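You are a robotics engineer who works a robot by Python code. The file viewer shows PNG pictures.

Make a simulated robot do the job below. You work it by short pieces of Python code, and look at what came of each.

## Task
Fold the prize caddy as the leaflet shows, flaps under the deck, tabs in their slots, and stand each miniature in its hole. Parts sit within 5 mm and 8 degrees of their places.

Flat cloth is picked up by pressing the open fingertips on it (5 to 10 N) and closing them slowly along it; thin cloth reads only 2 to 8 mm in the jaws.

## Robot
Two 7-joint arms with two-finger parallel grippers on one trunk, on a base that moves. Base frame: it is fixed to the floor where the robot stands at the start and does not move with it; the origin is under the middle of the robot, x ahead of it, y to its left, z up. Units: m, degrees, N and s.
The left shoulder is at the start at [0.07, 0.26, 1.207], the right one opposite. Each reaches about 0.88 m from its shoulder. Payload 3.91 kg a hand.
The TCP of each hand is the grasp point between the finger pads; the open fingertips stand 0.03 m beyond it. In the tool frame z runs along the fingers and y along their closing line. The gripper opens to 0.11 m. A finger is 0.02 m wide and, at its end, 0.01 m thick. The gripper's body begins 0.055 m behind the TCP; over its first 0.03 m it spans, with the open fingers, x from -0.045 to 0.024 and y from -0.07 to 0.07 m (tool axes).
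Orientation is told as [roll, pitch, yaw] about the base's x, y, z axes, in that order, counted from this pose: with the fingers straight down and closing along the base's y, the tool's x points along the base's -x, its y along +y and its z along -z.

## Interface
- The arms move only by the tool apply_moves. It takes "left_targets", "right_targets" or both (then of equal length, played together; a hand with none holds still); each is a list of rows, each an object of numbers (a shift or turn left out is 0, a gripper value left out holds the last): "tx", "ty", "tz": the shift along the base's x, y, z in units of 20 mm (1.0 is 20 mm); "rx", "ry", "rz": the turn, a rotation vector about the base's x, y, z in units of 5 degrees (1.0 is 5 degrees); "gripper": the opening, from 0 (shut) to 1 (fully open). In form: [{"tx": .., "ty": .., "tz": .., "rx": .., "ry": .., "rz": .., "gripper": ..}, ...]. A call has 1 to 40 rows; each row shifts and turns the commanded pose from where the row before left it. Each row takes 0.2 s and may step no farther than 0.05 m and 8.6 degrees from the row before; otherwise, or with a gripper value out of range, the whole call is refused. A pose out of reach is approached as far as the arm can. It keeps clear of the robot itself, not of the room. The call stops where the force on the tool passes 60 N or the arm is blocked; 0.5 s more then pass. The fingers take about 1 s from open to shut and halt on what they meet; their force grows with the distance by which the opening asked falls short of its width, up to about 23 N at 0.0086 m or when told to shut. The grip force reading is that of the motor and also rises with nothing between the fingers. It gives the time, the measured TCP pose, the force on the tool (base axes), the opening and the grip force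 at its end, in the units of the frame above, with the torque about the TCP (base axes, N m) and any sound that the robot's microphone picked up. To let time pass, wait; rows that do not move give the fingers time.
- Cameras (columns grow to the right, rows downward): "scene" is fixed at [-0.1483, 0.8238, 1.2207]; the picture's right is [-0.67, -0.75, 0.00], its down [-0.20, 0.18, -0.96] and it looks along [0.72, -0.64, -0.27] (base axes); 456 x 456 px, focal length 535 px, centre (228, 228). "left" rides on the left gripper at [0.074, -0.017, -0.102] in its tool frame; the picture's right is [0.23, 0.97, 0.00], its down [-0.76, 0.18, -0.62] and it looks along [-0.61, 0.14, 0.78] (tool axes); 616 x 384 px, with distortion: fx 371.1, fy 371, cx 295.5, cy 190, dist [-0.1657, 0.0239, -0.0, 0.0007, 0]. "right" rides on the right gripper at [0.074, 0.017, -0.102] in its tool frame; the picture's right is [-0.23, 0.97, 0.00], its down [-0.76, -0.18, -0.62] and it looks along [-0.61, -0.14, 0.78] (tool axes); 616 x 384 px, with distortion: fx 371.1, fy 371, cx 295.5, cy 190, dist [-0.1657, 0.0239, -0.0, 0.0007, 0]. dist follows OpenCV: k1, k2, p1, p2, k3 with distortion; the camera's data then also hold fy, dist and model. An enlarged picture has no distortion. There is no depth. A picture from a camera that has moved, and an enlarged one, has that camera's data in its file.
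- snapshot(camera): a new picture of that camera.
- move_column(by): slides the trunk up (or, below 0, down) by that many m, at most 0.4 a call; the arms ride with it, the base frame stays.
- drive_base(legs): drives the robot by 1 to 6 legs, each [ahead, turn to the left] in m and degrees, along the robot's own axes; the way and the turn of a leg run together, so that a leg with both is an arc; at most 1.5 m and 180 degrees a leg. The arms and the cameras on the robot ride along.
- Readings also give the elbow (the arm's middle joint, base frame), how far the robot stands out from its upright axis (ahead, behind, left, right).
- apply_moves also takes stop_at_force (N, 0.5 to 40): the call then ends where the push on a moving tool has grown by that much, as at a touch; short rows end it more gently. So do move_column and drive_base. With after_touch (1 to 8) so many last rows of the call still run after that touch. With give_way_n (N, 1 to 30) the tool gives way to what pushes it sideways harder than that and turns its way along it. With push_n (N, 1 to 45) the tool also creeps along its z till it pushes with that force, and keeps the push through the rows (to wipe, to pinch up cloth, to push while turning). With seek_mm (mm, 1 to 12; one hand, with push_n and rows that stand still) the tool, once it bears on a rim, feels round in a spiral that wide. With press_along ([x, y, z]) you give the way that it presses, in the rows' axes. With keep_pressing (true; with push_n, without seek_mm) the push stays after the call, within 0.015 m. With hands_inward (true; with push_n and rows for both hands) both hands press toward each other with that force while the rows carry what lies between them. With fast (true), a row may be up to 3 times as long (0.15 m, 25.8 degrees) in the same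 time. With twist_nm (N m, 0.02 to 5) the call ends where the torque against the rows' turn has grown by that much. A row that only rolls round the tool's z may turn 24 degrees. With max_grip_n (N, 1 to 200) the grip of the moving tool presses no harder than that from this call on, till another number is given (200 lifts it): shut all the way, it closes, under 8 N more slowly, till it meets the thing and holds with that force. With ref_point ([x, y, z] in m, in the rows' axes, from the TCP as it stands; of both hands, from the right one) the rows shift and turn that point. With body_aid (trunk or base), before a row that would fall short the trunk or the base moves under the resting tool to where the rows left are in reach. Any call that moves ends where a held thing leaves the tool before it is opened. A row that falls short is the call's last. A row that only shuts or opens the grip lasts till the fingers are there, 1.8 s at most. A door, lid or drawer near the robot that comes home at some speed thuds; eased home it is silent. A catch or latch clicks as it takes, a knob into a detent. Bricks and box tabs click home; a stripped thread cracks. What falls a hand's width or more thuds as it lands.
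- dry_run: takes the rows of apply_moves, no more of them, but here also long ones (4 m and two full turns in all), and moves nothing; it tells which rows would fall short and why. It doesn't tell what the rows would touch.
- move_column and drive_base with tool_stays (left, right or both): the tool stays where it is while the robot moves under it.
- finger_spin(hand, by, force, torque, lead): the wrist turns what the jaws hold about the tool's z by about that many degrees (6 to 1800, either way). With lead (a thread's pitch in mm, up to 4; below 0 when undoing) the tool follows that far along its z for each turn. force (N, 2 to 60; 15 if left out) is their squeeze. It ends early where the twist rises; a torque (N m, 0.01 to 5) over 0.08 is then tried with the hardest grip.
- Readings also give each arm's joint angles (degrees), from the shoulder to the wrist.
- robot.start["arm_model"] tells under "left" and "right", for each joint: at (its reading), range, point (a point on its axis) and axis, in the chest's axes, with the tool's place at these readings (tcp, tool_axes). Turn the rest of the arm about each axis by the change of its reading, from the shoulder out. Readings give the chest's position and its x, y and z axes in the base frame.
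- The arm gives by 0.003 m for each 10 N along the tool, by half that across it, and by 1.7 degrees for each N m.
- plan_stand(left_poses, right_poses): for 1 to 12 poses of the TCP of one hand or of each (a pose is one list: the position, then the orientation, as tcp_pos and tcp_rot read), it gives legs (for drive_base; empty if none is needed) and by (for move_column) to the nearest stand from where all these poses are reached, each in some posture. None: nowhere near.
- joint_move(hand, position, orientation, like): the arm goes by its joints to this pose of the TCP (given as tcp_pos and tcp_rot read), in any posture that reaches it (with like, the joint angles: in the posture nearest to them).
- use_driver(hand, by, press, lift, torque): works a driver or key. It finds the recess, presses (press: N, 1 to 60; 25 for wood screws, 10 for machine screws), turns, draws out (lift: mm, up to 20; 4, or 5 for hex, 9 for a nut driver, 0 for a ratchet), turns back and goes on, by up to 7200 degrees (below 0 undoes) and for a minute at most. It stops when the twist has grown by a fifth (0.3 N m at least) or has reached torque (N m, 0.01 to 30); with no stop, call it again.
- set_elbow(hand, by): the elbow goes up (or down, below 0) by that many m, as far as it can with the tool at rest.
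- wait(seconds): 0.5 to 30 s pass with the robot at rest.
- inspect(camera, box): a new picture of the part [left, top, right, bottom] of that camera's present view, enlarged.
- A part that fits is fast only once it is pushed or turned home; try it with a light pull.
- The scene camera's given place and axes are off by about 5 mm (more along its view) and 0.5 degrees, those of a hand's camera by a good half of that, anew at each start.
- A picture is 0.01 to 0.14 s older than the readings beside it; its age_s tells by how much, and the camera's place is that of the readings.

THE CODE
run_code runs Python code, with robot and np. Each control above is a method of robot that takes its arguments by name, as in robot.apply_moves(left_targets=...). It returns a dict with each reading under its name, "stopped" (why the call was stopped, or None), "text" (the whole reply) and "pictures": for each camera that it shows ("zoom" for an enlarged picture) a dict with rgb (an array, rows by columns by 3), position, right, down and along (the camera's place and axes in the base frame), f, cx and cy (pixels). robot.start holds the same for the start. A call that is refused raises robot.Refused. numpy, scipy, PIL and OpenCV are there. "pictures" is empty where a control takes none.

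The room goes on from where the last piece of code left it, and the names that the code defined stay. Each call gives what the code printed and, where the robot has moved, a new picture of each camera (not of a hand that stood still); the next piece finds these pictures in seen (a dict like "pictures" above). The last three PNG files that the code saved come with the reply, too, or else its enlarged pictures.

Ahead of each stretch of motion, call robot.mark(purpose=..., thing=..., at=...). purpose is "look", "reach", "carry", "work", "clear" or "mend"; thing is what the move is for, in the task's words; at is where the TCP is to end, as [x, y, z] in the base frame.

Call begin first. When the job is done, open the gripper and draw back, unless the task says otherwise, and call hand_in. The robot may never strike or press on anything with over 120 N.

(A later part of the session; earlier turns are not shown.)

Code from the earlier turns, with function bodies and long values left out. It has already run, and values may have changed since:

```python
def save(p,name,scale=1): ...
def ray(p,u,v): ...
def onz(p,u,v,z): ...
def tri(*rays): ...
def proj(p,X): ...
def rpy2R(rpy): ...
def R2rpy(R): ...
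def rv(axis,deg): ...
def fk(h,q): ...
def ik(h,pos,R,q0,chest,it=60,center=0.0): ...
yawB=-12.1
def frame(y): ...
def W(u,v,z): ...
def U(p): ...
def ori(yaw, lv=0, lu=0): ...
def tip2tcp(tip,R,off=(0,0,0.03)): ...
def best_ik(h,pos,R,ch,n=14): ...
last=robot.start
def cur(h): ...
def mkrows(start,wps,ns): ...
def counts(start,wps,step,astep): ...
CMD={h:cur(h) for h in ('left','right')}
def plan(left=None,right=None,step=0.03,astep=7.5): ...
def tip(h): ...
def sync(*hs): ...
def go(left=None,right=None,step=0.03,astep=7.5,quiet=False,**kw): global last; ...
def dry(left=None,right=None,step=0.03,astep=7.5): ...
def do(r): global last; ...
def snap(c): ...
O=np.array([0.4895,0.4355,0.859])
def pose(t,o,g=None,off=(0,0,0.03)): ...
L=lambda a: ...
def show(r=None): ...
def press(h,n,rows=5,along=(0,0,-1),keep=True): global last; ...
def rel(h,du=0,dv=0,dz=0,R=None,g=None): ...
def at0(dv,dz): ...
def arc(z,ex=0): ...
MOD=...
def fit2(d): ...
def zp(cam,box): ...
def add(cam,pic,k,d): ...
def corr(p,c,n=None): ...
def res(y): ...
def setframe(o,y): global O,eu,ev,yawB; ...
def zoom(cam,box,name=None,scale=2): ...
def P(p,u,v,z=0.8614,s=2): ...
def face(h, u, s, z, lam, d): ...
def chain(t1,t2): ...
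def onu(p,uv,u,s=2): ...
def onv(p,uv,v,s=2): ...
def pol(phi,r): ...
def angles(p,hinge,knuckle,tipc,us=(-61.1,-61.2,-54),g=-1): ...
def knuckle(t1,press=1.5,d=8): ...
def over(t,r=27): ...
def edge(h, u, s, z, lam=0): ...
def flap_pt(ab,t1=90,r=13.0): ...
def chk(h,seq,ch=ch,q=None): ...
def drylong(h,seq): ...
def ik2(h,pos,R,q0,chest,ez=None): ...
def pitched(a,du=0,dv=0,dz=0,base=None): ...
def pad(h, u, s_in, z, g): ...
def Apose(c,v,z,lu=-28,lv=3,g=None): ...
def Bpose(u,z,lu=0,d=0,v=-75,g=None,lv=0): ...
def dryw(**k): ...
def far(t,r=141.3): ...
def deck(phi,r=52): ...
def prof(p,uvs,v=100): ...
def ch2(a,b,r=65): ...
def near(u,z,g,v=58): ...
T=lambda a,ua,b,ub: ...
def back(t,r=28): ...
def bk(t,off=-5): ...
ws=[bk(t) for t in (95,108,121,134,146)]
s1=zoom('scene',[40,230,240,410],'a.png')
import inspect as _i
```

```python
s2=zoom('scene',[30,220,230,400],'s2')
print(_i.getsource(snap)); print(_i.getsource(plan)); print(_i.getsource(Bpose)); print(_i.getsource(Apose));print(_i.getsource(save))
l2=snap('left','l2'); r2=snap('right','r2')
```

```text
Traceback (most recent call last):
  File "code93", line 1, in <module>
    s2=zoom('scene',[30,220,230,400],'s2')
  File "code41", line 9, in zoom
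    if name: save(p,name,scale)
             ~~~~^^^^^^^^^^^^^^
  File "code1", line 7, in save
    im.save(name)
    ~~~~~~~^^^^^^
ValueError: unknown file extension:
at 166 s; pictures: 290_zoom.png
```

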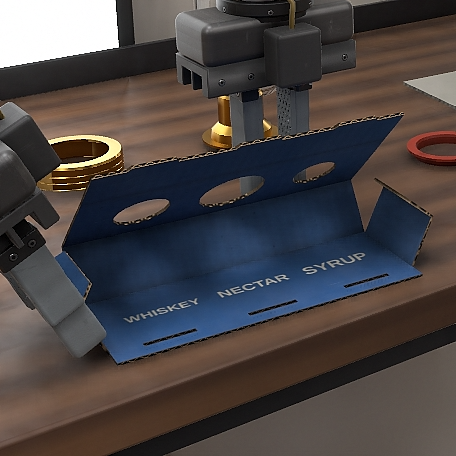

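```python
s2=zoom('scene',[30,220,230,400],'s2.png')
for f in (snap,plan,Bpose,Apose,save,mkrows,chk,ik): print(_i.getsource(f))
l2=snap('left','l2.png'); r2=snap('right','r2.png')
```

```text
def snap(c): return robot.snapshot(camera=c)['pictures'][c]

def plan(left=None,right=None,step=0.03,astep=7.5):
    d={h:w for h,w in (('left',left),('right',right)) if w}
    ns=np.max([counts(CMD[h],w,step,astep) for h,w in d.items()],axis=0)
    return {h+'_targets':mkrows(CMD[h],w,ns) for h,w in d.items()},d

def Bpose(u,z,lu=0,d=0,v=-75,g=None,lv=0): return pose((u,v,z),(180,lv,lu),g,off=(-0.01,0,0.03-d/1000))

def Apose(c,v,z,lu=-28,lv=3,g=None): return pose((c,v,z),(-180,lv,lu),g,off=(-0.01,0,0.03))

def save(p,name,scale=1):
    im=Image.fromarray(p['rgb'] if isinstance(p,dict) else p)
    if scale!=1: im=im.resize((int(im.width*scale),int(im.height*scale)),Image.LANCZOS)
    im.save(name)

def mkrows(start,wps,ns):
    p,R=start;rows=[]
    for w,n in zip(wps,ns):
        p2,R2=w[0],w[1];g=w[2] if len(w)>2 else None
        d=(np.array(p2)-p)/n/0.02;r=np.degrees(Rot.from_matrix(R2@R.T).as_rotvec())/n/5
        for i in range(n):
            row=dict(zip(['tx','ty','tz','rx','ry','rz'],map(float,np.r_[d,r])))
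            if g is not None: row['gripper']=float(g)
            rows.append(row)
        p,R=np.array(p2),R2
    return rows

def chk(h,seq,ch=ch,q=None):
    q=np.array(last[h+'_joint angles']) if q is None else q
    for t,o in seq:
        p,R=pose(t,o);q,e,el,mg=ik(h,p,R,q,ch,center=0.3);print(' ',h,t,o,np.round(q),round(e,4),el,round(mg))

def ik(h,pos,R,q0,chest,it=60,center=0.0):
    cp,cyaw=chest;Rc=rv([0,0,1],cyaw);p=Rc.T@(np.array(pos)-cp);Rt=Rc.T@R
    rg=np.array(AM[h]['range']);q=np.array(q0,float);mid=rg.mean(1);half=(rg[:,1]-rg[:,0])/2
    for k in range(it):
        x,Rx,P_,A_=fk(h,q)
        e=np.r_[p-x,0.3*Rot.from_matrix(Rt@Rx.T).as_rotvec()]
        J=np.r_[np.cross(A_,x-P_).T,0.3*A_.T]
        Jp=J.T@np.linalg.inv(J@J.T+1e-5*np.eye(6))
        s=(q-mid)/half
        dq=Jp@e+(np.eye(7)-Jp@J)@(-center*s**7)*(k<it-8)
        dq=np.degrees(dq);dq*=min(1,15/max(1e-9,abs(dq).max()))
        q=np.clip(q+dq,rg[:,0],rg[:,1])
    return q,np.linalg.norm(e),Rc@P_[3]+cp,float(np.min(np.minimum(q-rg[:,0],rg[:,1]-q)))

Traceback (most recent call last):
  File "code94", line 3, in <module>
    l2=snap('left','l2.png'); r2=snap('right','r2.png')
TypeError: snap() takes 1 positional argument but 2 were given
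at 166 s; pictures: s2.png
```

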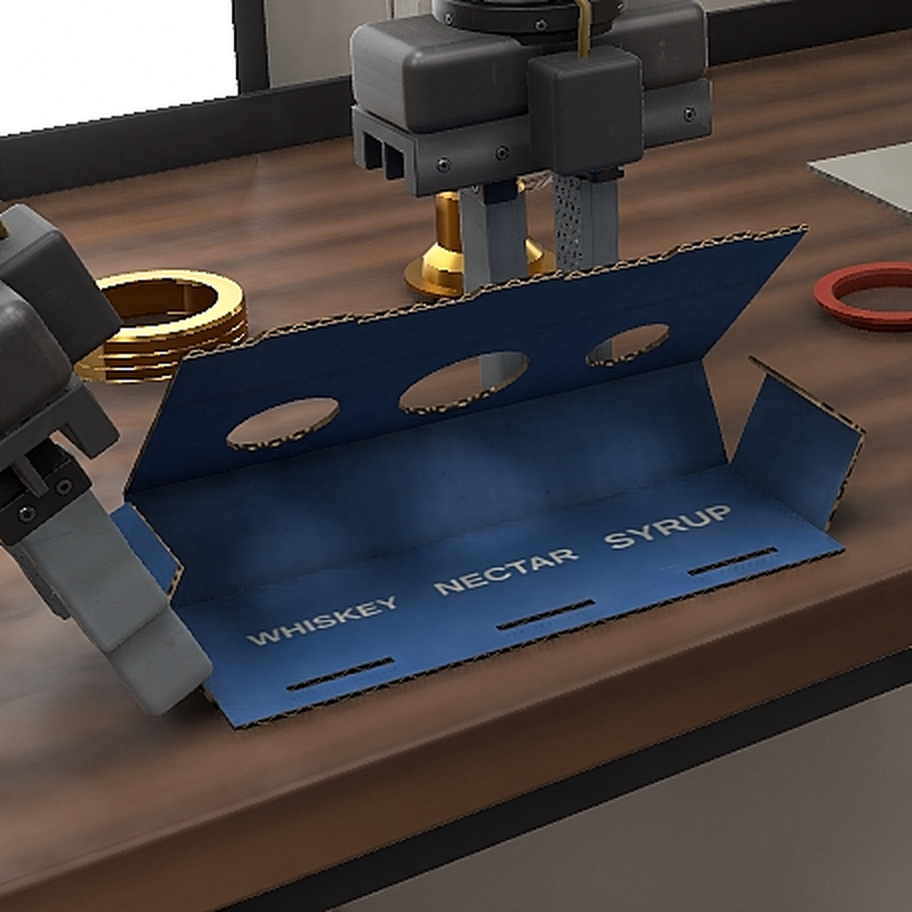

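```python
pts={'frontL':(236,724),'slotL_a':(286,687),'slotL_c':(395,661),'frontR':(845,549),'slotR_a':(686,571),'slotR_c':(779,552),'c1R':(729,463),'hingeR_front':(826,531)}
d={k:P(s2,*v) for k,v in pts.items()}
for k,v in d.items(): print(k,U(v),MOD[k])
fr=fit2(d)
l2=snap('left'); r2=snap('right'); save(l2,'l2.png',2); save(r2,'r2.png',2)
```

```text
frontL [-72.8  99.3   1.9] (-73.9, 100)
slotL_a [-62.3  79.9   1.9] (-61, 80.7)
slotL_c [-67.6  48.5   1.9] (-64.4, 49)
frontR [-89.1 -98.1   1.9] (-73.9, -100)
slotR_a [-71.2 -49.5   1.9] (-60.8, -49)
slotR_c [-78.1 -80.1   1.9] (-64.6, -80.7)
c1R [ -12.4 -104.7    1.9] (0, -100.4)
hingeR_front [ -75.1 -100.8    1.9] (-61.1, -100.2)
fit [0.4867 0.4497] -8.259469954233989 res [1.1 0.5 0.2 1.6 0.2 1.  1.9 0.4]
at 166 s; pictures: l2.png, r2.png
```

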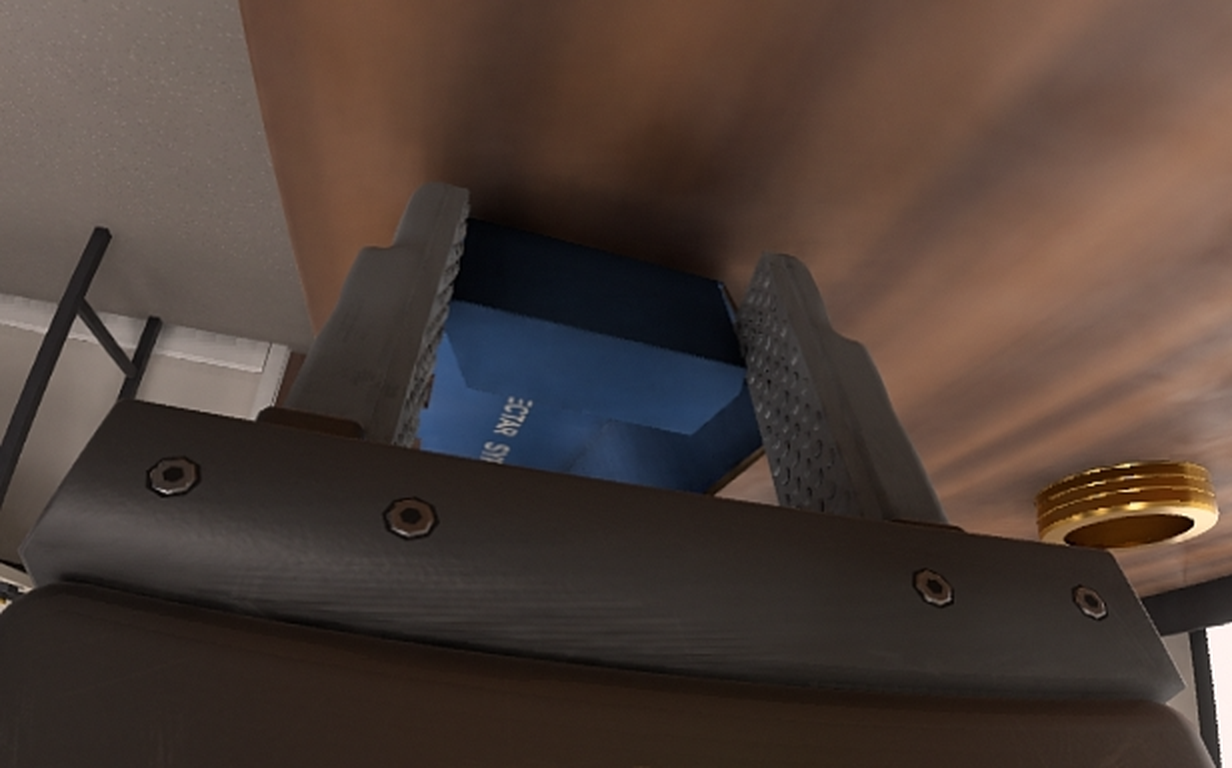

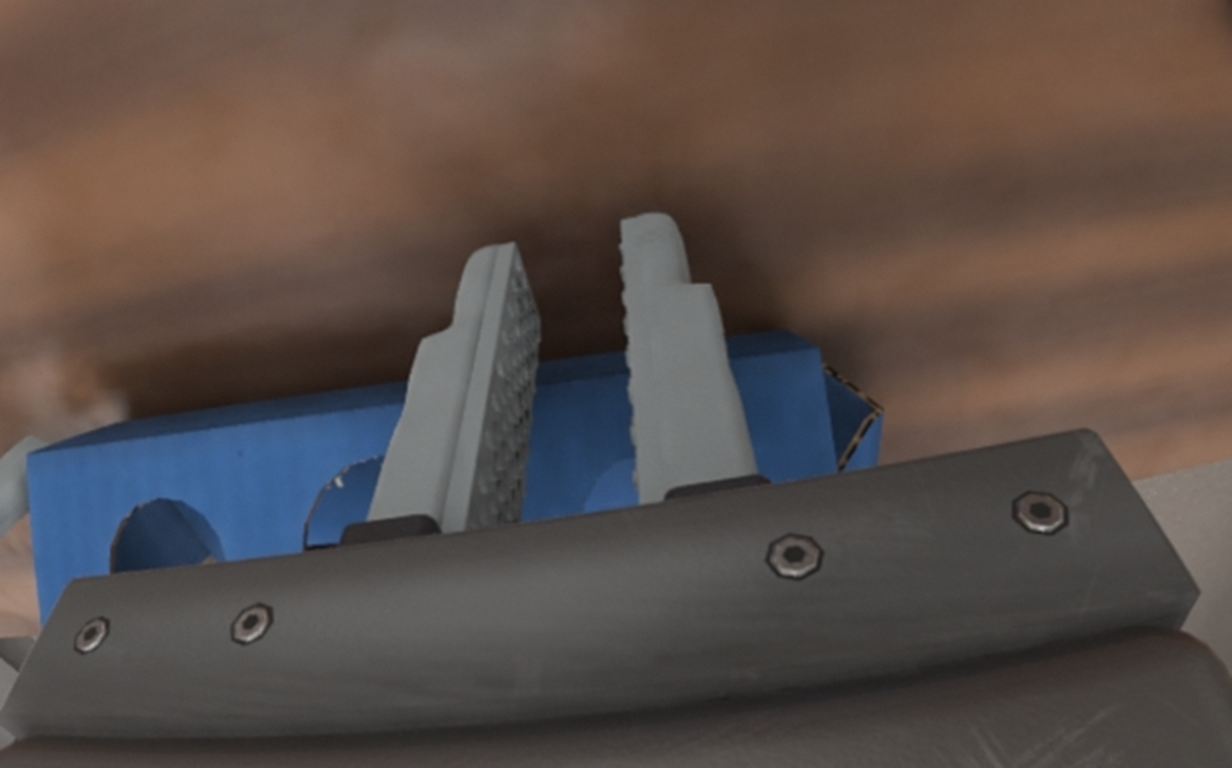

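```python
setframe(*fr); show()
print('left prof'); prof(s2,[(125,496),(186,355)],v=100)
print('right prof'); prof(s2,[(702,359),(808,229)],v=-100)
zr=zoom('scene',[170,280,230,340],'zr.png')
zl=zoom('scene',[35,310,105,380],'zl.png')
print('frontR dist from edge', (W(-74,-100,0)[:2]-np.array([0.3865,0.425]))@np.array([np.cos(np.radians(-4)),np.sin(np.radians(-4))]))
```

```text
t 166.1 []
  left tip [-34.1 114.5  15. ] rot [-0.1, -25.9, -93.7] Fuvz [ 0.9 -0.9 -0.2] T [-0.02, -0.02, 0.0] open 0.0594 17.9 cmd-meas [-1.5  0.1 -0. ] q [  82   39 -124  112  -31   -8   62]
  right tip [ 41.3 -51.2  28.2] rot [0.3, -0.2, 175.6] Fuvz [-0.   0.1  0.1] T [-0.01, 0.02, -0.01] open 0.0197 0.0 cmd-meas [-0.5 -1.2 -0.2] q [  85   -2 -116   86  -65   -3    0]
left prof
   [ 19.2 100.   34.3] len 38.4 ang 60.0
   [-57.9 100.  106.7] len 105.8 ang 136.8
right prof
   [  19.9 -100.    34.2] len 38.7 ang 59.1
   [ -52.2 -100.   103.2] len 99.8 ang 136.3
frontR dist from edge 0.017026345882508186
at 166 s; pictures: zr.png, zl.png
```

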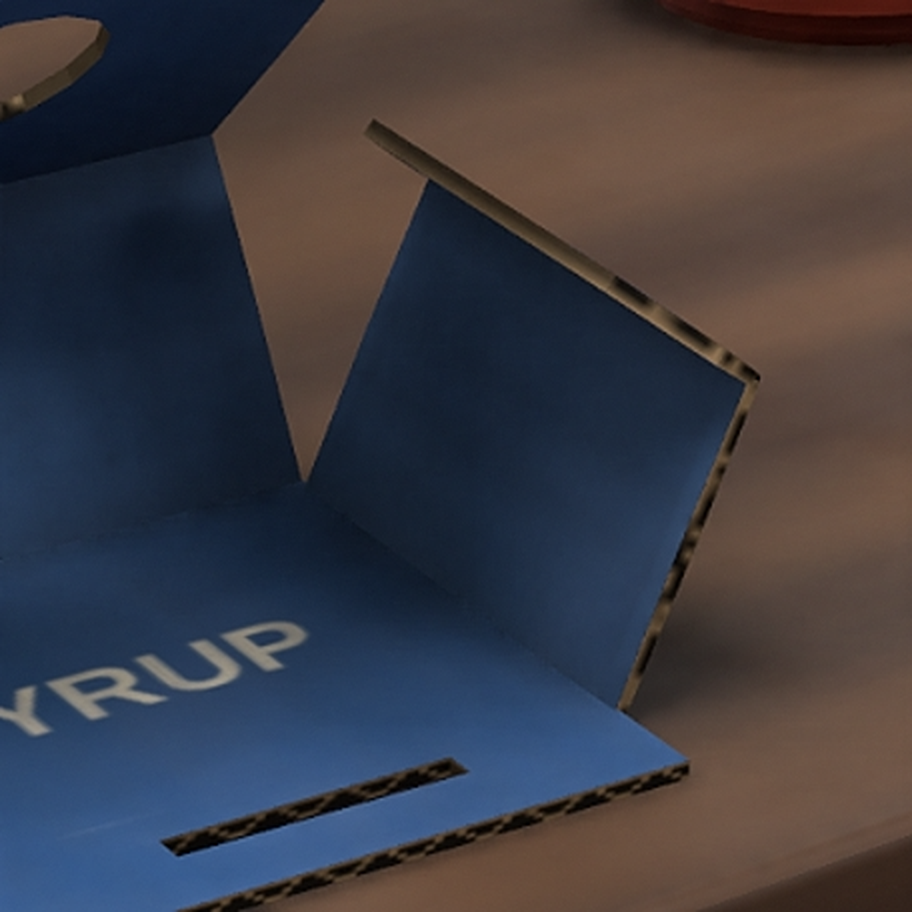

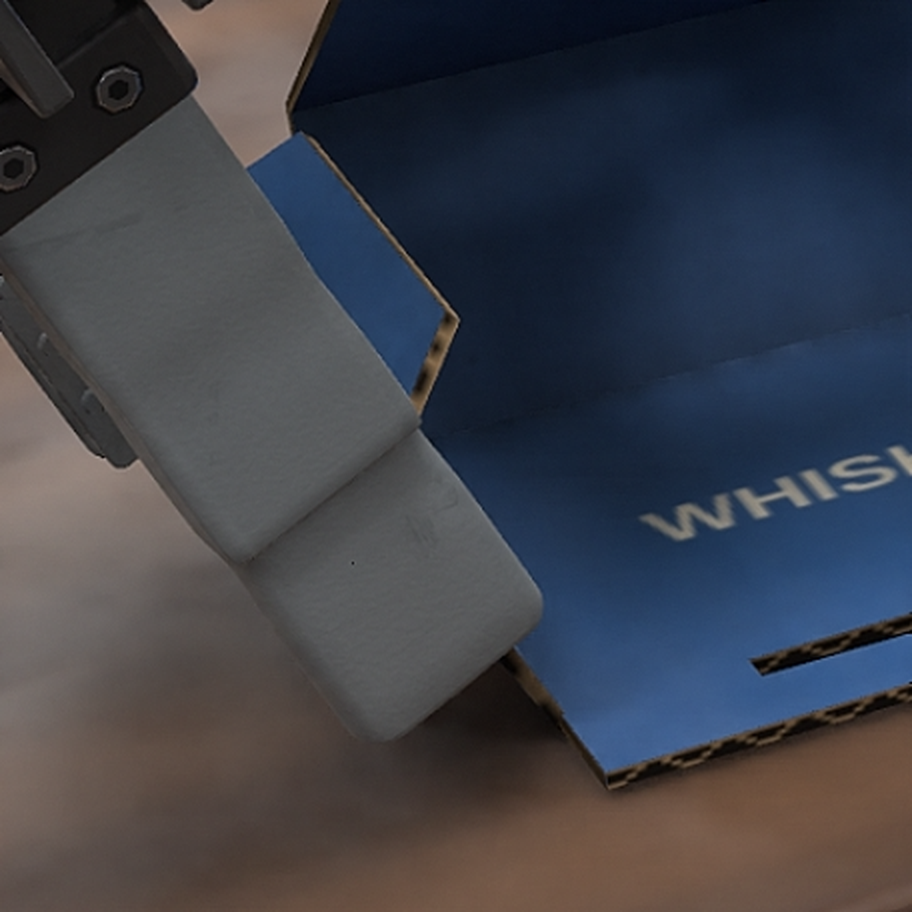

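```python
angles(zr,(620,708),(747,383),(610,283))
def rid(t,r,lu=20,v=3): a=np.radians(t); return pose((r*np.cos(a),v,1+r*np.sin(a)),(180,0,lu))
wp=[pose((31,3,42),(180,0,20)),pose((21.8,3,38.4),(180,0,20)),pose((10.7,3,39.7),(180,0,20)),rid(90,38.3),rid(105,37.8),rid(120,37.6),rid(133,37.6),rid(145,37.8),rid(154,38)]
dryw(right=wp)
dry(right=wp,step=0.02)
```

```text
[-61.1 -99.9   2. ] [ -61.2 -114.5   32.8] [ -54.  -103.4   43.3] l 34.1 15.3 wall 64.6 flap abs 136.6 rel 72.0
every row is in reach
11 rows: every row is in reach
at 166 s; pictures: scene
```

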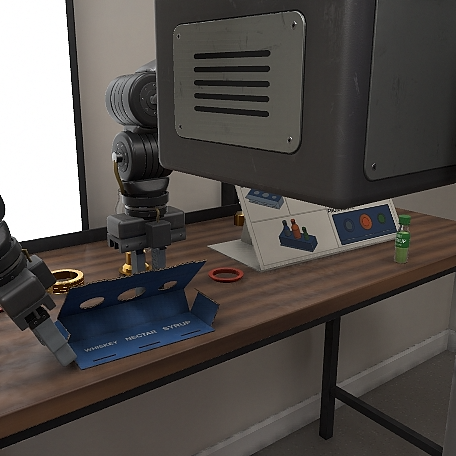

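```python
robot.mark(purpose='mend',thing='prize caddy back wall',at=L(wp[-1][0]))
go(right=wp[:5],step=0.02)
s3=zoom('scene',[30,220,230,400],'s3.png')
```

```text
t 167.9 []
  left tip [-34.8 114.9  14.5] rot [-0.2, -25.7, -93.8] Fuvz [-1.3  1.8  0.1] T [0.08, 0.11, -0.12] open 0.0594 17.7 cmd-meas [-1.  -0.2  0.5] q [  82   38 -124  112  -32   -8   62]
  right tip [-8.7  3.6 41.2] rot [0.3, -19.8, 171.5] Fuvz [ 2.  -1.2  2.3] T [-0.01, -0.02, -0.02] open 0.0196 0.1 cmd-meas [-1.  -0.7 -3.7] q [  82  -10 -111   68  -70   19   -5]
at 168 s; pictures: scene, right, s3.png
```

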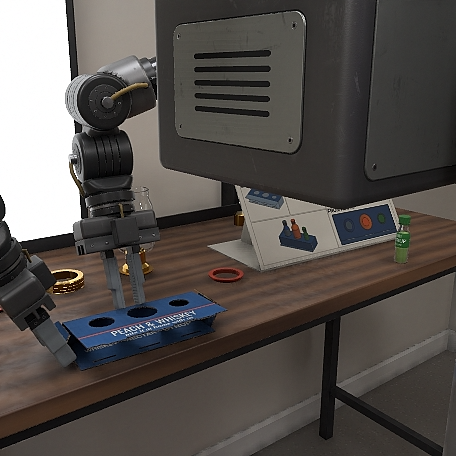

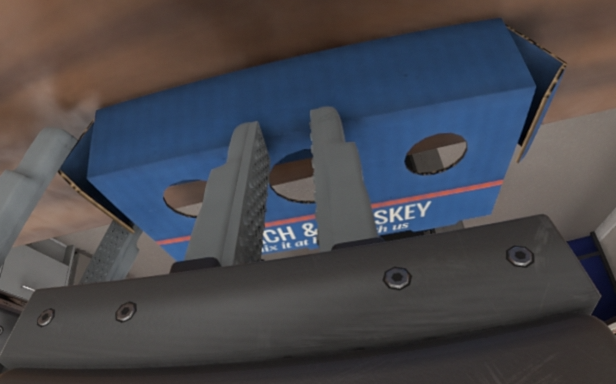

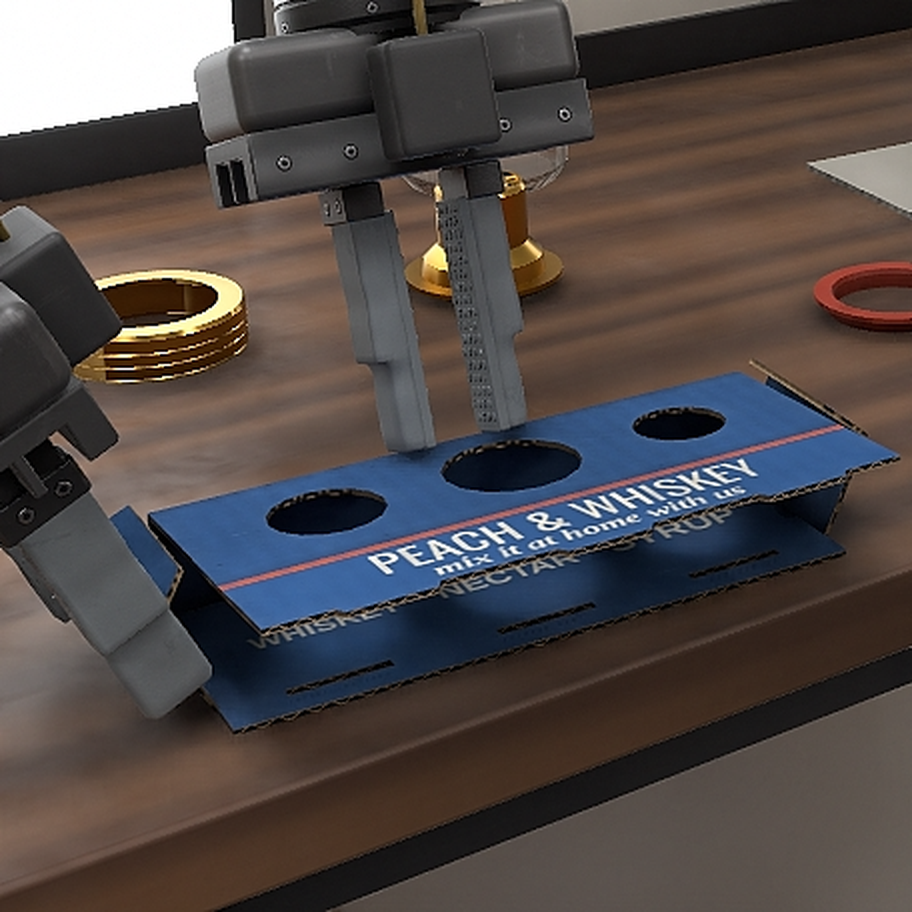

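```python
print('left prof'); prof(s3,[(150,513),(263,630)],v=100)
print('right prof'); prof(s3,[(741,372),(899,457)],v=-100)
print(U(P(s3,233,729)),U(P(s3,846,551)))
print(last['text'])
z3=zoom('scene',[100,285,165,335],'z3.png')
```

```text
left prof
   [ -7.4 100.   39.4] len 39.1 ang 100.9
   [-107.2  100.    46.5] len 100.1 ang 175.9
right prof
   [  -7.5 -100.    38.9] len 38.6 ang 101.2
   [-105. -100.   45.] len 97.7 ang 176.4
[-75.4 100.6   1.9] [-76.5 -98.5   1.9]
time: 167.9
left_tcp_pos: [0.4698, 0.5814, 0.901]
left_tcp_rot: [-0.2, -25.7, -93.8]
left_contact_force: [-1.0, 2.0, 0.1]
left_torque: [0.08, 0.11, -0.12]
left_opening: 0.0594
left_grip_force: 17.7
left_joint angles: [81.8, 38.5, -123.5, 111.9, -31.7, -8.2, 61.8]
left_elbow: [0.4446, 0.8855, 1.2737]
right_tcp_pos: [0.4887, 0.4531, 0.9289]
right_tcp_rot: [0.3, -19.8, 171.5]
right_contact_force: [1.8, -1.5, 2.3]
right_torque: [-0.01, -0.02, -0.02]
right_opening: 0.0196
right_grip_force: 0.1
right_joint angles: [81.6, -10.0, -111.4, 67.5, -70.5, 19.4, -5.1]
right_elbow: [0.472, 0.2411, 1.272]
right joints allow a turn about the tool's z of: [180.0, -190.0]
trunk travel left (down, up): [-0.846, 0.094]
robot x, y, heading: [0.0428, 0.4258, -2.1]
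stands out: [0.57, 0.284, 0.554, 0.326]
chest position: [0.0463, 0.4264, 1.3354]
chest axes: [[0.9992, -0.0394, 0.0], [0.0394, 0.9992, -0.0001], [0.0, 0.0001, 1.0]]
at 168 s; pictures: z3.png
```

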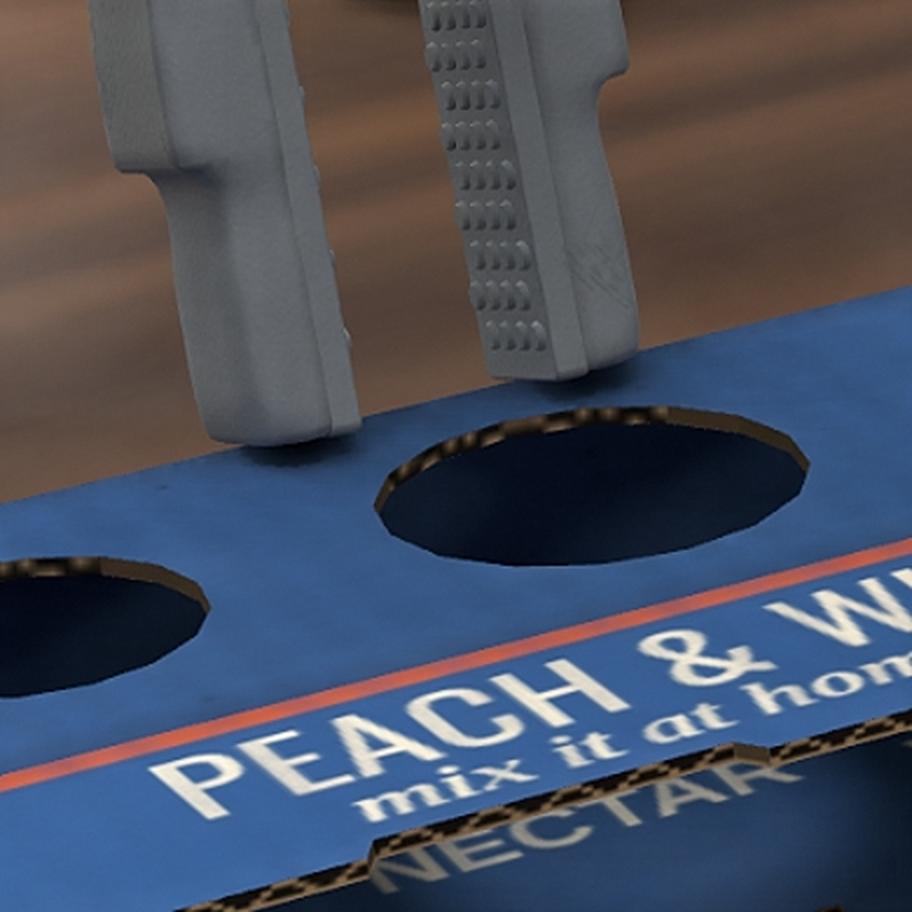

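```python
go(right=[rid(120,37.3),rid(134,37.3)],step=0.02)
s3=zoom('scene',[30,220,230,400],'s3.png')
```

```text
t 168.6 []
  left tip [-35.2 114.4  12.9] rot [-0.8, -25.4, -93.5] Fuvz [-1.7  2.5 -0.3] T [0.21, 0.29, -0.1] open 0.0594 17.8 cmd-meas [-0.7  0.4  2. ] q [  82   38 -124  112  -32   -8   62]
  right tip [-23.6   3.7  35.4] rot [0.2, -19.8, 171.5] Fuvz [ 4.3 -0.9 16.1] T [-0.03, 0.01, 0.01] open 0.0195 0.0 cmd-meas [-2.3 -0.7 -7.6] q [  81  -10 -111   70  -70   17   -3]
at 169 s; pictures: scene, right, s3.png
```

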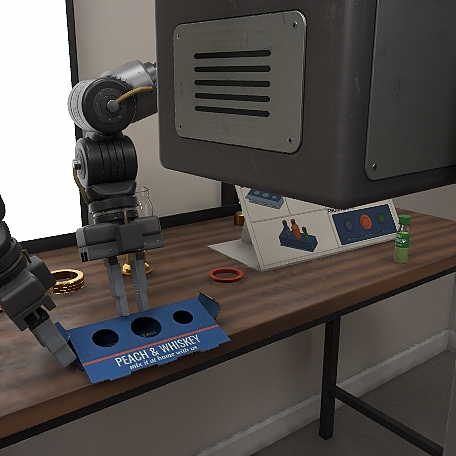

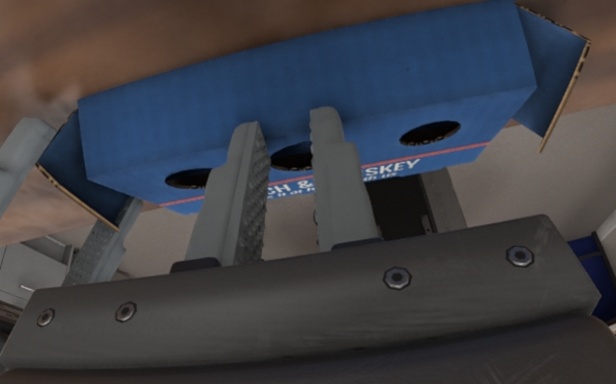

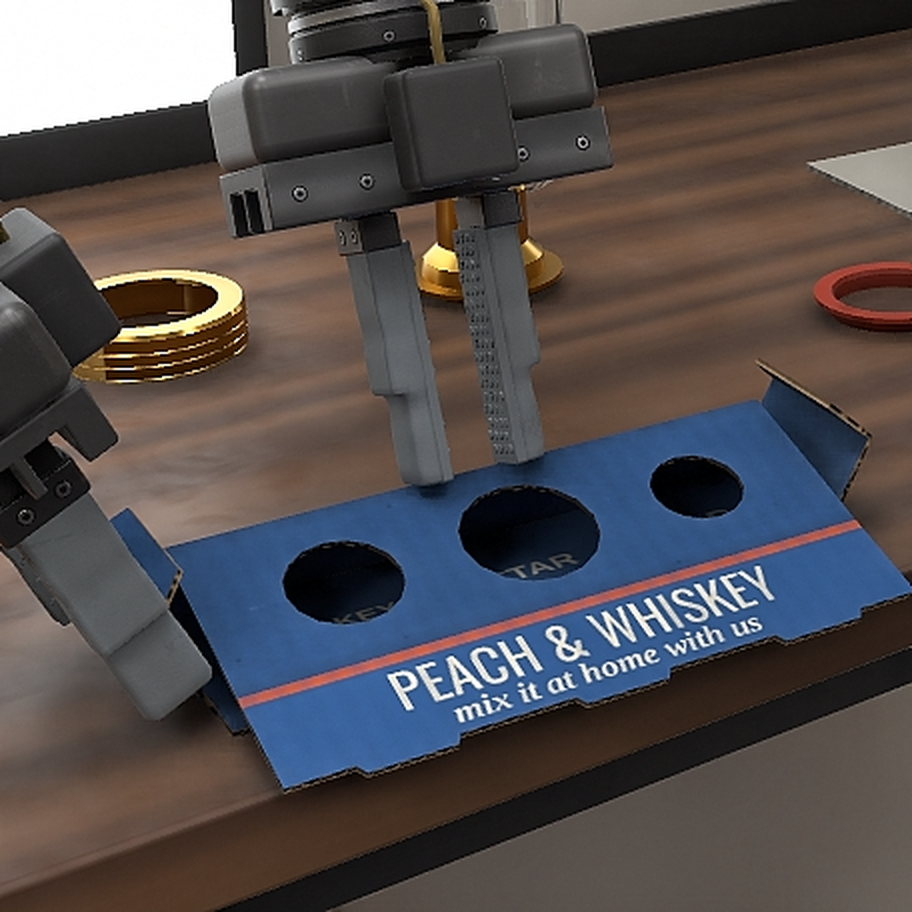

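```python
print('left prof'); prof(s3,[(168,547),(283,790)],v=100)
print('right prof'); prof(s3,[(760,401),(859,521)],v=-100)
zr=zoom('scene',[180,280,240,345],'zr.png')
l3=zoom('left',[180,70,420,250],'l3.png')
r3=zoom('right',[0,70,180,250],'r3.png')
```

```text
left prof
   [-23.6 100.   35.2] len 41.6 ang 124.6
   [-113.9  100.     2.7] len 96.0 ang 199.8
right prof
   [ -20.2 -100.    32.9] len 37.8 ang 122.3
   [ -82.  -100.    14.2] len 64.6 ang 196.8
at 169 s; pictures: zr.png, l3.png, r3.png
```

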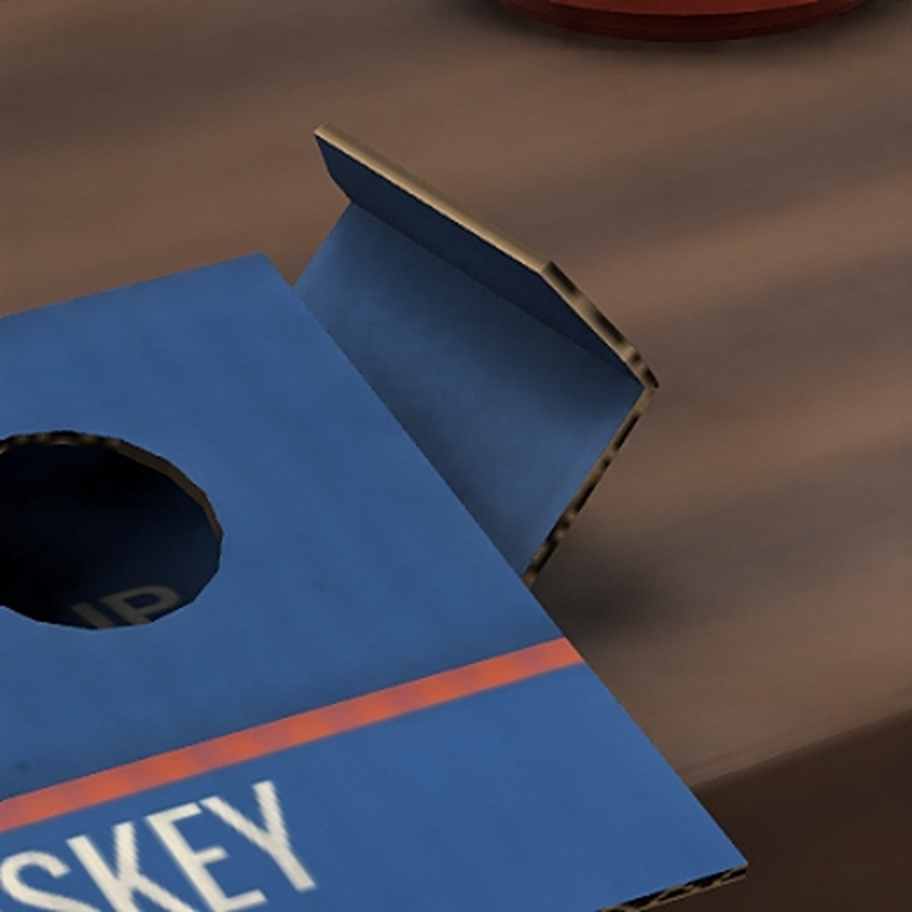

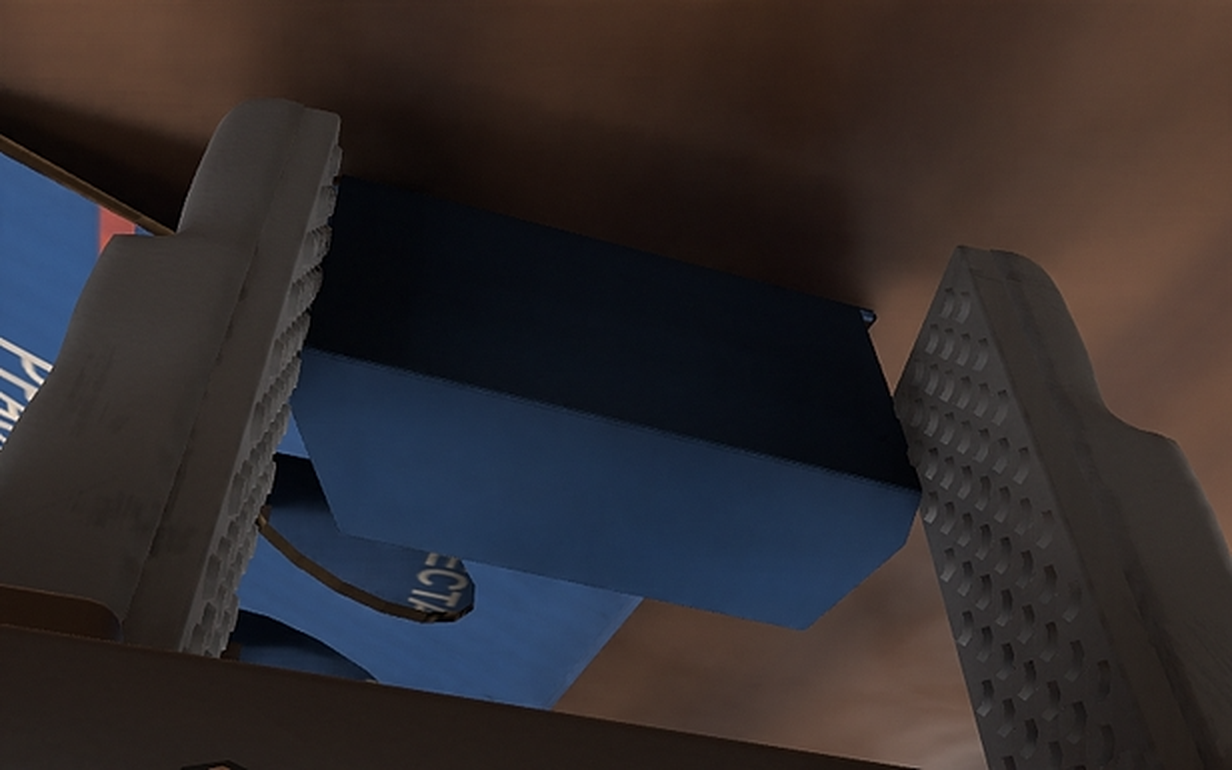

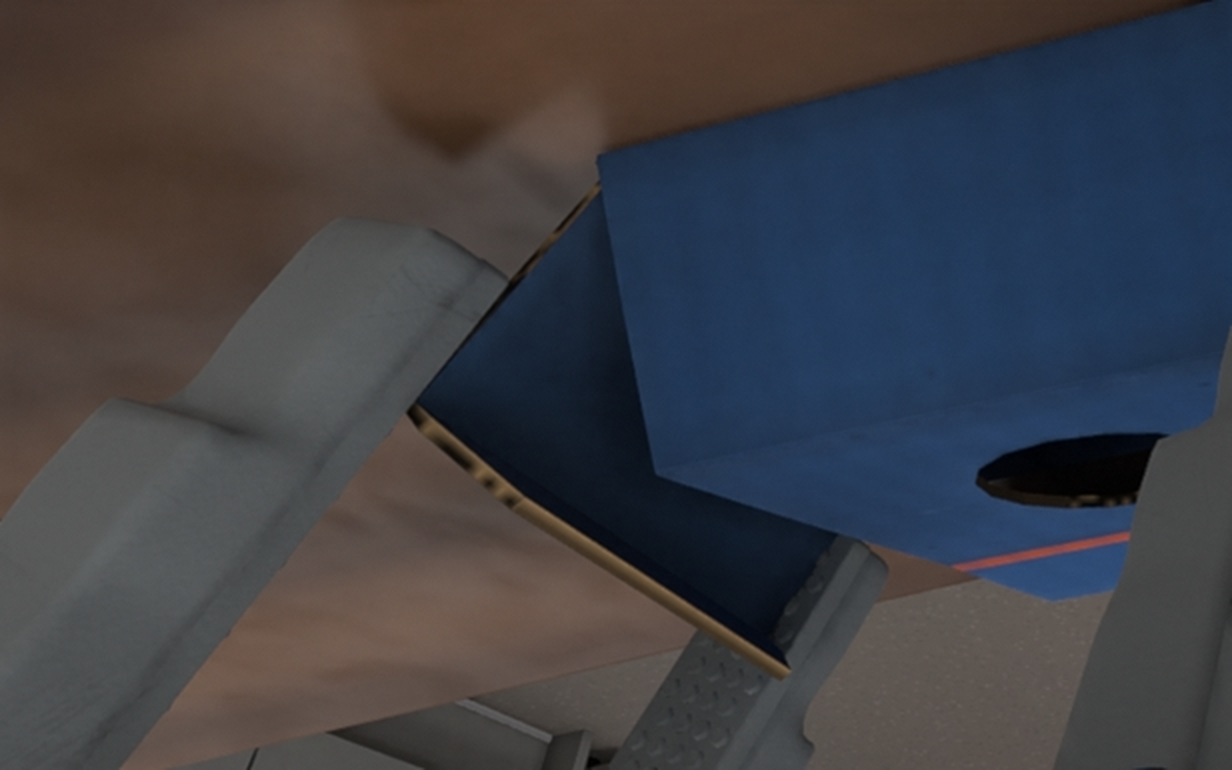

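```python
robot.mark(purpose='clear',thing='prize caddy left end wall',at=L(CMD['left'][0]))
go(left=[rel('left',g=0.67)])
s3=zoom('scene',[30,220,240,410],'s3.png')
```

```text
t 170.5 ['left_mean force: [-0.73, 1.6, -1.93]', 'right_mean force: [1.9, -1.84, 12.66]']
  left tip [-34.4 115.   14.4] rot [-0.2, -25.9, -93.8] Fuvz [ 0.3 -0.1 -0.2] T [0.01, 0.0, 0.01] open 0.0736 0.1 cmd-meas [-1.3 -0.3  0.6] q [  82   39 -123  112  -31   -8   62]
  right tip [-28.    4.9  32.3] rot [0.3, -20.1, 171.5] Fuvz [-1.  -1.7  9. ] T [0.02, 0.12, 0.01] open 0.0195 0.0 cmd-meas [ 2.1 -2.  -4.5] q [  80  -10 -111   70  -70   17   -3]
at 171 s; pictures: scene, right, left, s3.png
```

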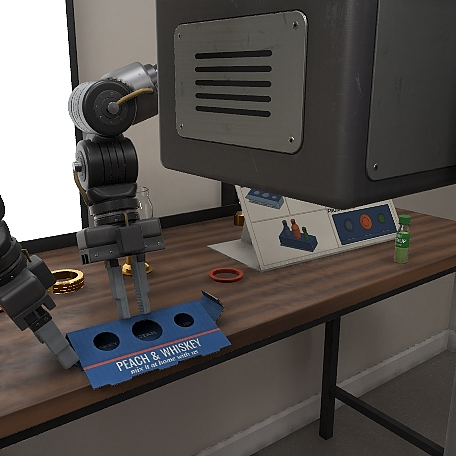

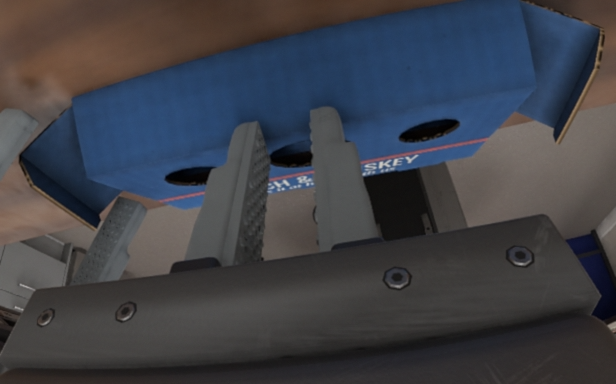

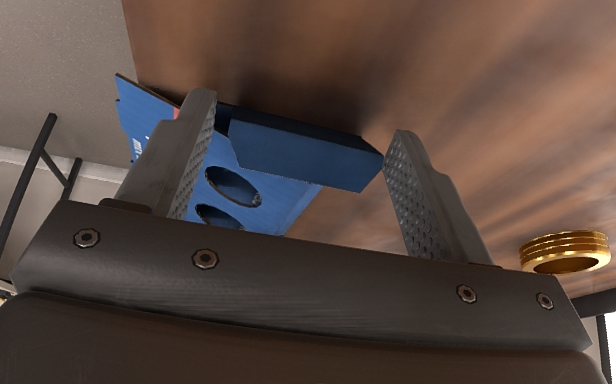

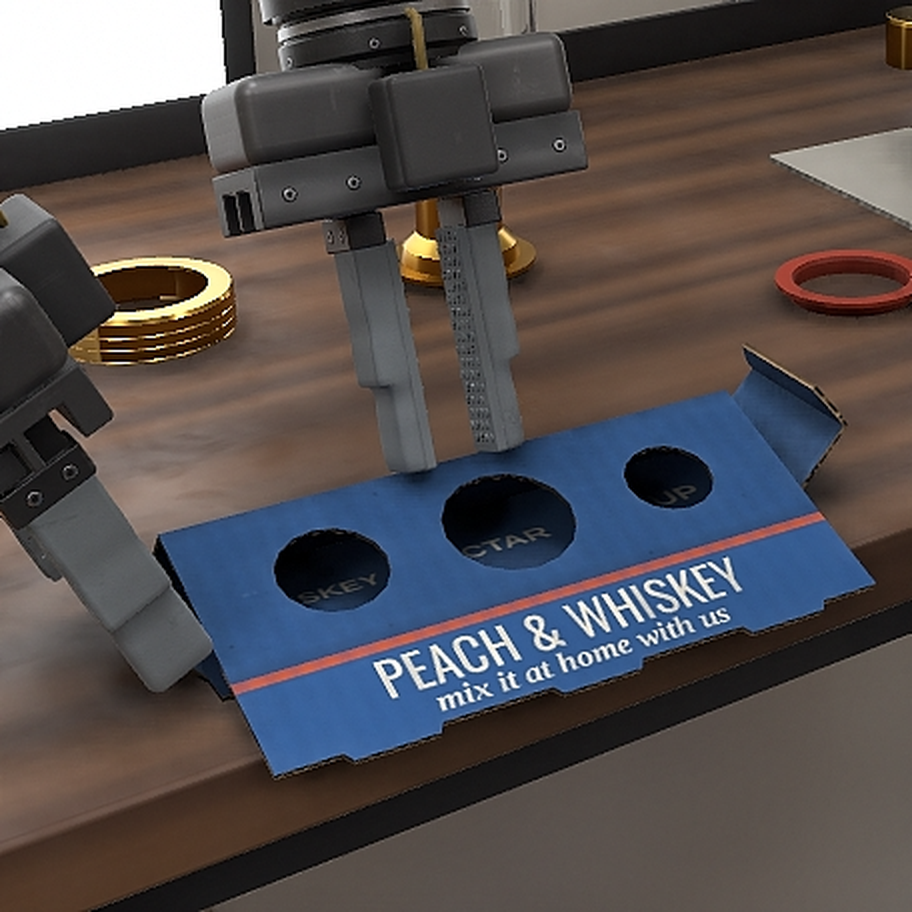

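```python
wr=[pose((-12,3,44),(180,0,20)),pose((20,-10,52),(178,0,16)),pose((20,-115,58),(130,-8,6),0.09),pose((-44,-147,22),(90,-15,0),0.09)]
wl=[pose((-33,124,16),(-89,24,0)),pose((-32,146,18),(-90,20,0)),pose((-36,149,20),(-90,16,0),0.09),pose((-44,147,22),(-90,15,0),0.09)]
dry(left=wl,right=wr)
```

```text
16 rows: every row is in reach
at 171 s; pictures: scene
```

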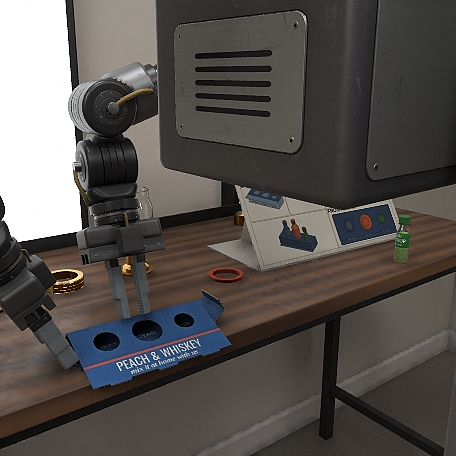

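```python
wr[2]=pose((18,-134,58),(128,-8,6),0.09)
robot.mark(purpose='mend',thing='prize caddy end walls',at=L(wr[-1][0]))
go(left=wl,right=wr)
s3=zoom('scene',[30,220,240,410],'s3.png')
```

```text
t 174.9 []
  left tip [-43.3 145.9  21.5] rot [0.0, -14.8, -98.2] Fuvz [ 0.   0.5 -1. ] T [-0.03, 0.0, -0.01] open 0.0093 0.0 cmd-meas [-0.7  1.2  0.5] q [  87   36 -126  115  -42  -12   65]
  right tip [ -43.1 -148.7   23.4] rot [0.1, -14.9, 81.5] Fuvz [0.5 0.8 0.7] T [0.0, -0.02, 0.01] open 0.0098 0.0 cmd-meas [-0.9  1.6 -1.4] q [  69   28 -100  118  -65  -26   89]
at 175 s; pictures: scene, right, left, s3.png
```

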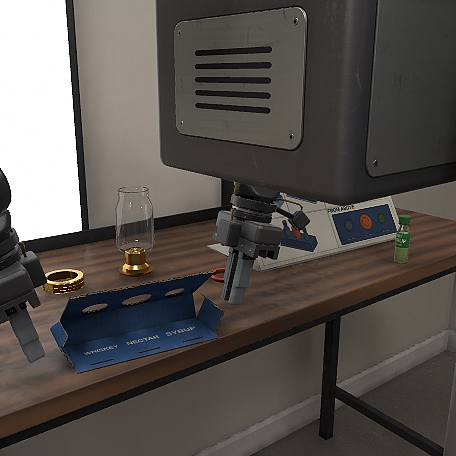

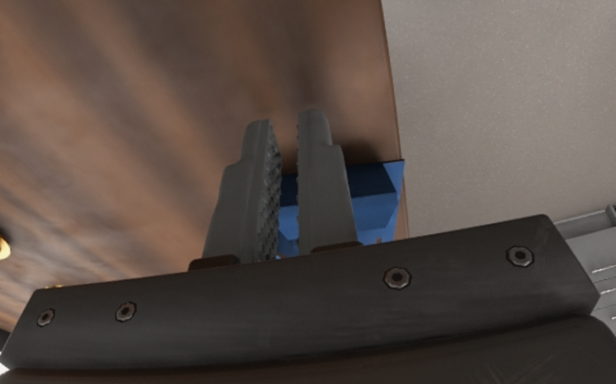

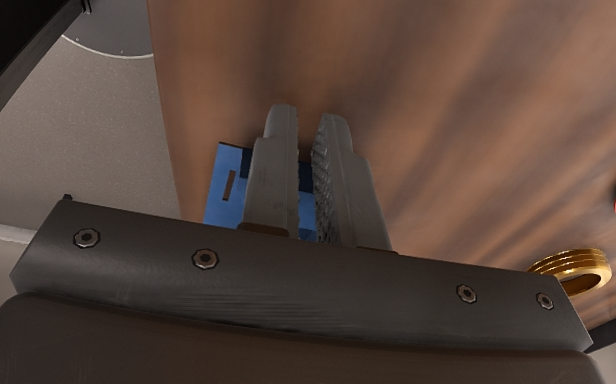

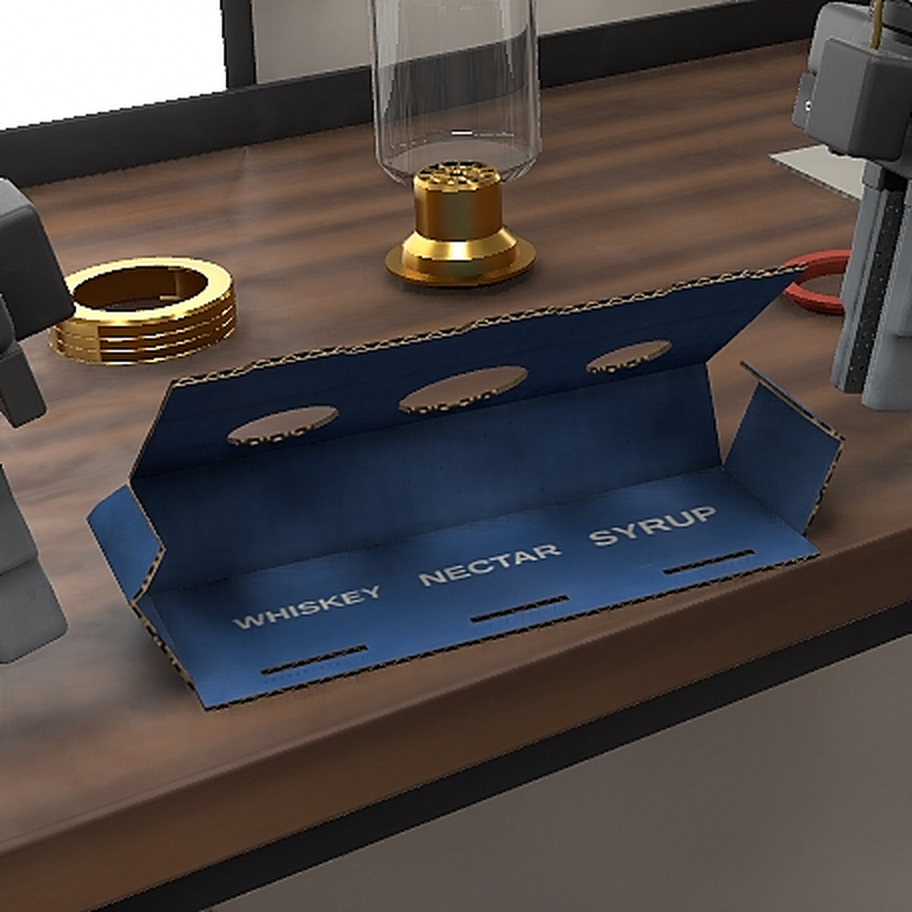

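```python
pts={'frontL':(205,706),'slotL_a':(261,670),'slotL_c':(369,649),'frontR':(819,553),'slotR_a':(662,569),'slotR_c':(756,552),'c1R':(722,466),'hingeR_front':(805,534)}
d={k:P(s3,*v) for k,v in pts.items()}
for k,v in d.items(): print(k,U(v),MOD[k])
fr=fit2(d); setframe(*fr); show()
print('left prof'); prof(s3,[(132,478),(174,384)],v=100)
print('right prof'); prof(s3,[(706,362),(808,267)],v=-100)
angles(s3,(804,534),(838,439),(806,411))
angles(s3,(189,680),(138,602),(165,550),g=1)
def edged(p): return (p[:2]-np.array([0.3865,0.425]))@np.array([np.cos(np.radians(-4)),np.sin(np.radians(-4))])
print(edged(W(-74,-100,0)),edged(W(-74,100,0)))
```

```text
frontL [-79.  106.8   1.9] (-73.9, 100)
slotL_a [-68.3  86.4   1.9] (-61, 80.7)
slotL_c [-74.2  55.1   1.9] (-64.4, 49)
frontR [-96.  -91.5   1.9] (-73.9, -100)
slotR_a [-77.7 -43.2   1.9] (-60.8, -49)
slotR_c [-84.1 -74.6   1.9] (-64.6, -80.7)
c1R [-21.8 -97.9   1.9] (0, -100.4)
hingeR_front [-82.  -94.8   1.9] (-61.1, -100.2)
fit [0.4734 0.4529] -12.767593365485018 res [0.5 0.3 0.2 1.4 0.6 0.5 1.  1.1]
t 174.9 []
  left tip [-41.  141.9  21.5] rot [0.0, -14.8, -98.2] Fuvz [-0.   0.5 -1. ] T [-0.03, 0.0, -0.01] open 0.0093 0.0 cmd-meas [-0.8  1.1  0.5] q [  87   36 -126  115  -42  -12   65]
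  right tip [ -17.6 -151.8   23.4] rot [0.1, -14.9, 81.5] Fuvz [0.4 0.8 0.7] T [0.0, -0.02, 0.01] open 0.0098 0.0 cmd-meas [-1.   1.6 -1.4] q [  69   28 -100  118  -65  -26   89]
left prof
   [  9.  100.   38.9] len 39.0 ang 76.6
   [-67.6 100.   99.6] len 97.7 ang 141.6
right prof
   [  12.9 -100.    36.6] len 37.9 ang 70.1
   [ -65.7 -100.    98.2] len 99.9 ang 141.9
[ -61.1 -100.5    2.3] [ -61.2 -113.3   33.8] [ -54.  -105.2   42.7] l 34.0 12.0 wall 67.9 flap abs 132.3 rel 64.4
[-61.1 101.5   4.3] [-61.2 113.8  32.8] [-54.  103.7  43.5] l 31.0 14.7 wall 66.7 flap abs 133.3 rel 66.7
-0.003632413651698448 0.026852959833913274
at 175 s; pictures: none, as the robot has not moved
```

```python
frA=(O[:2].copy(),yawB); frB=(np.array([0.490,0.453]),-4.5)
def wallpath(h):
    setframe(*frA); u=-44
    w=[face(h,u,120,22,16,0),face(h,u,102.5,26,26,0),face(h,u,*over(108),31,0)]
    setframe((frA[0]+frB[0])/2,(frA[1]+frB[1])/2); w+=[face(h,u,*over(116),33,0)]
    setframe(*frB); w+=[face(h,u,*over(125),36,0),face(h,u,*over(138,29),41,0),edge(h,u,*over(156,19),45)]
    setframe(*frA); return w
wl=wallpath('left'); wr=wallpath('right')
dry(left=wl,right=wr,step=0.015)
```

```text
12 rows: every row is in reach
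at 175 s; pictures: scene
```

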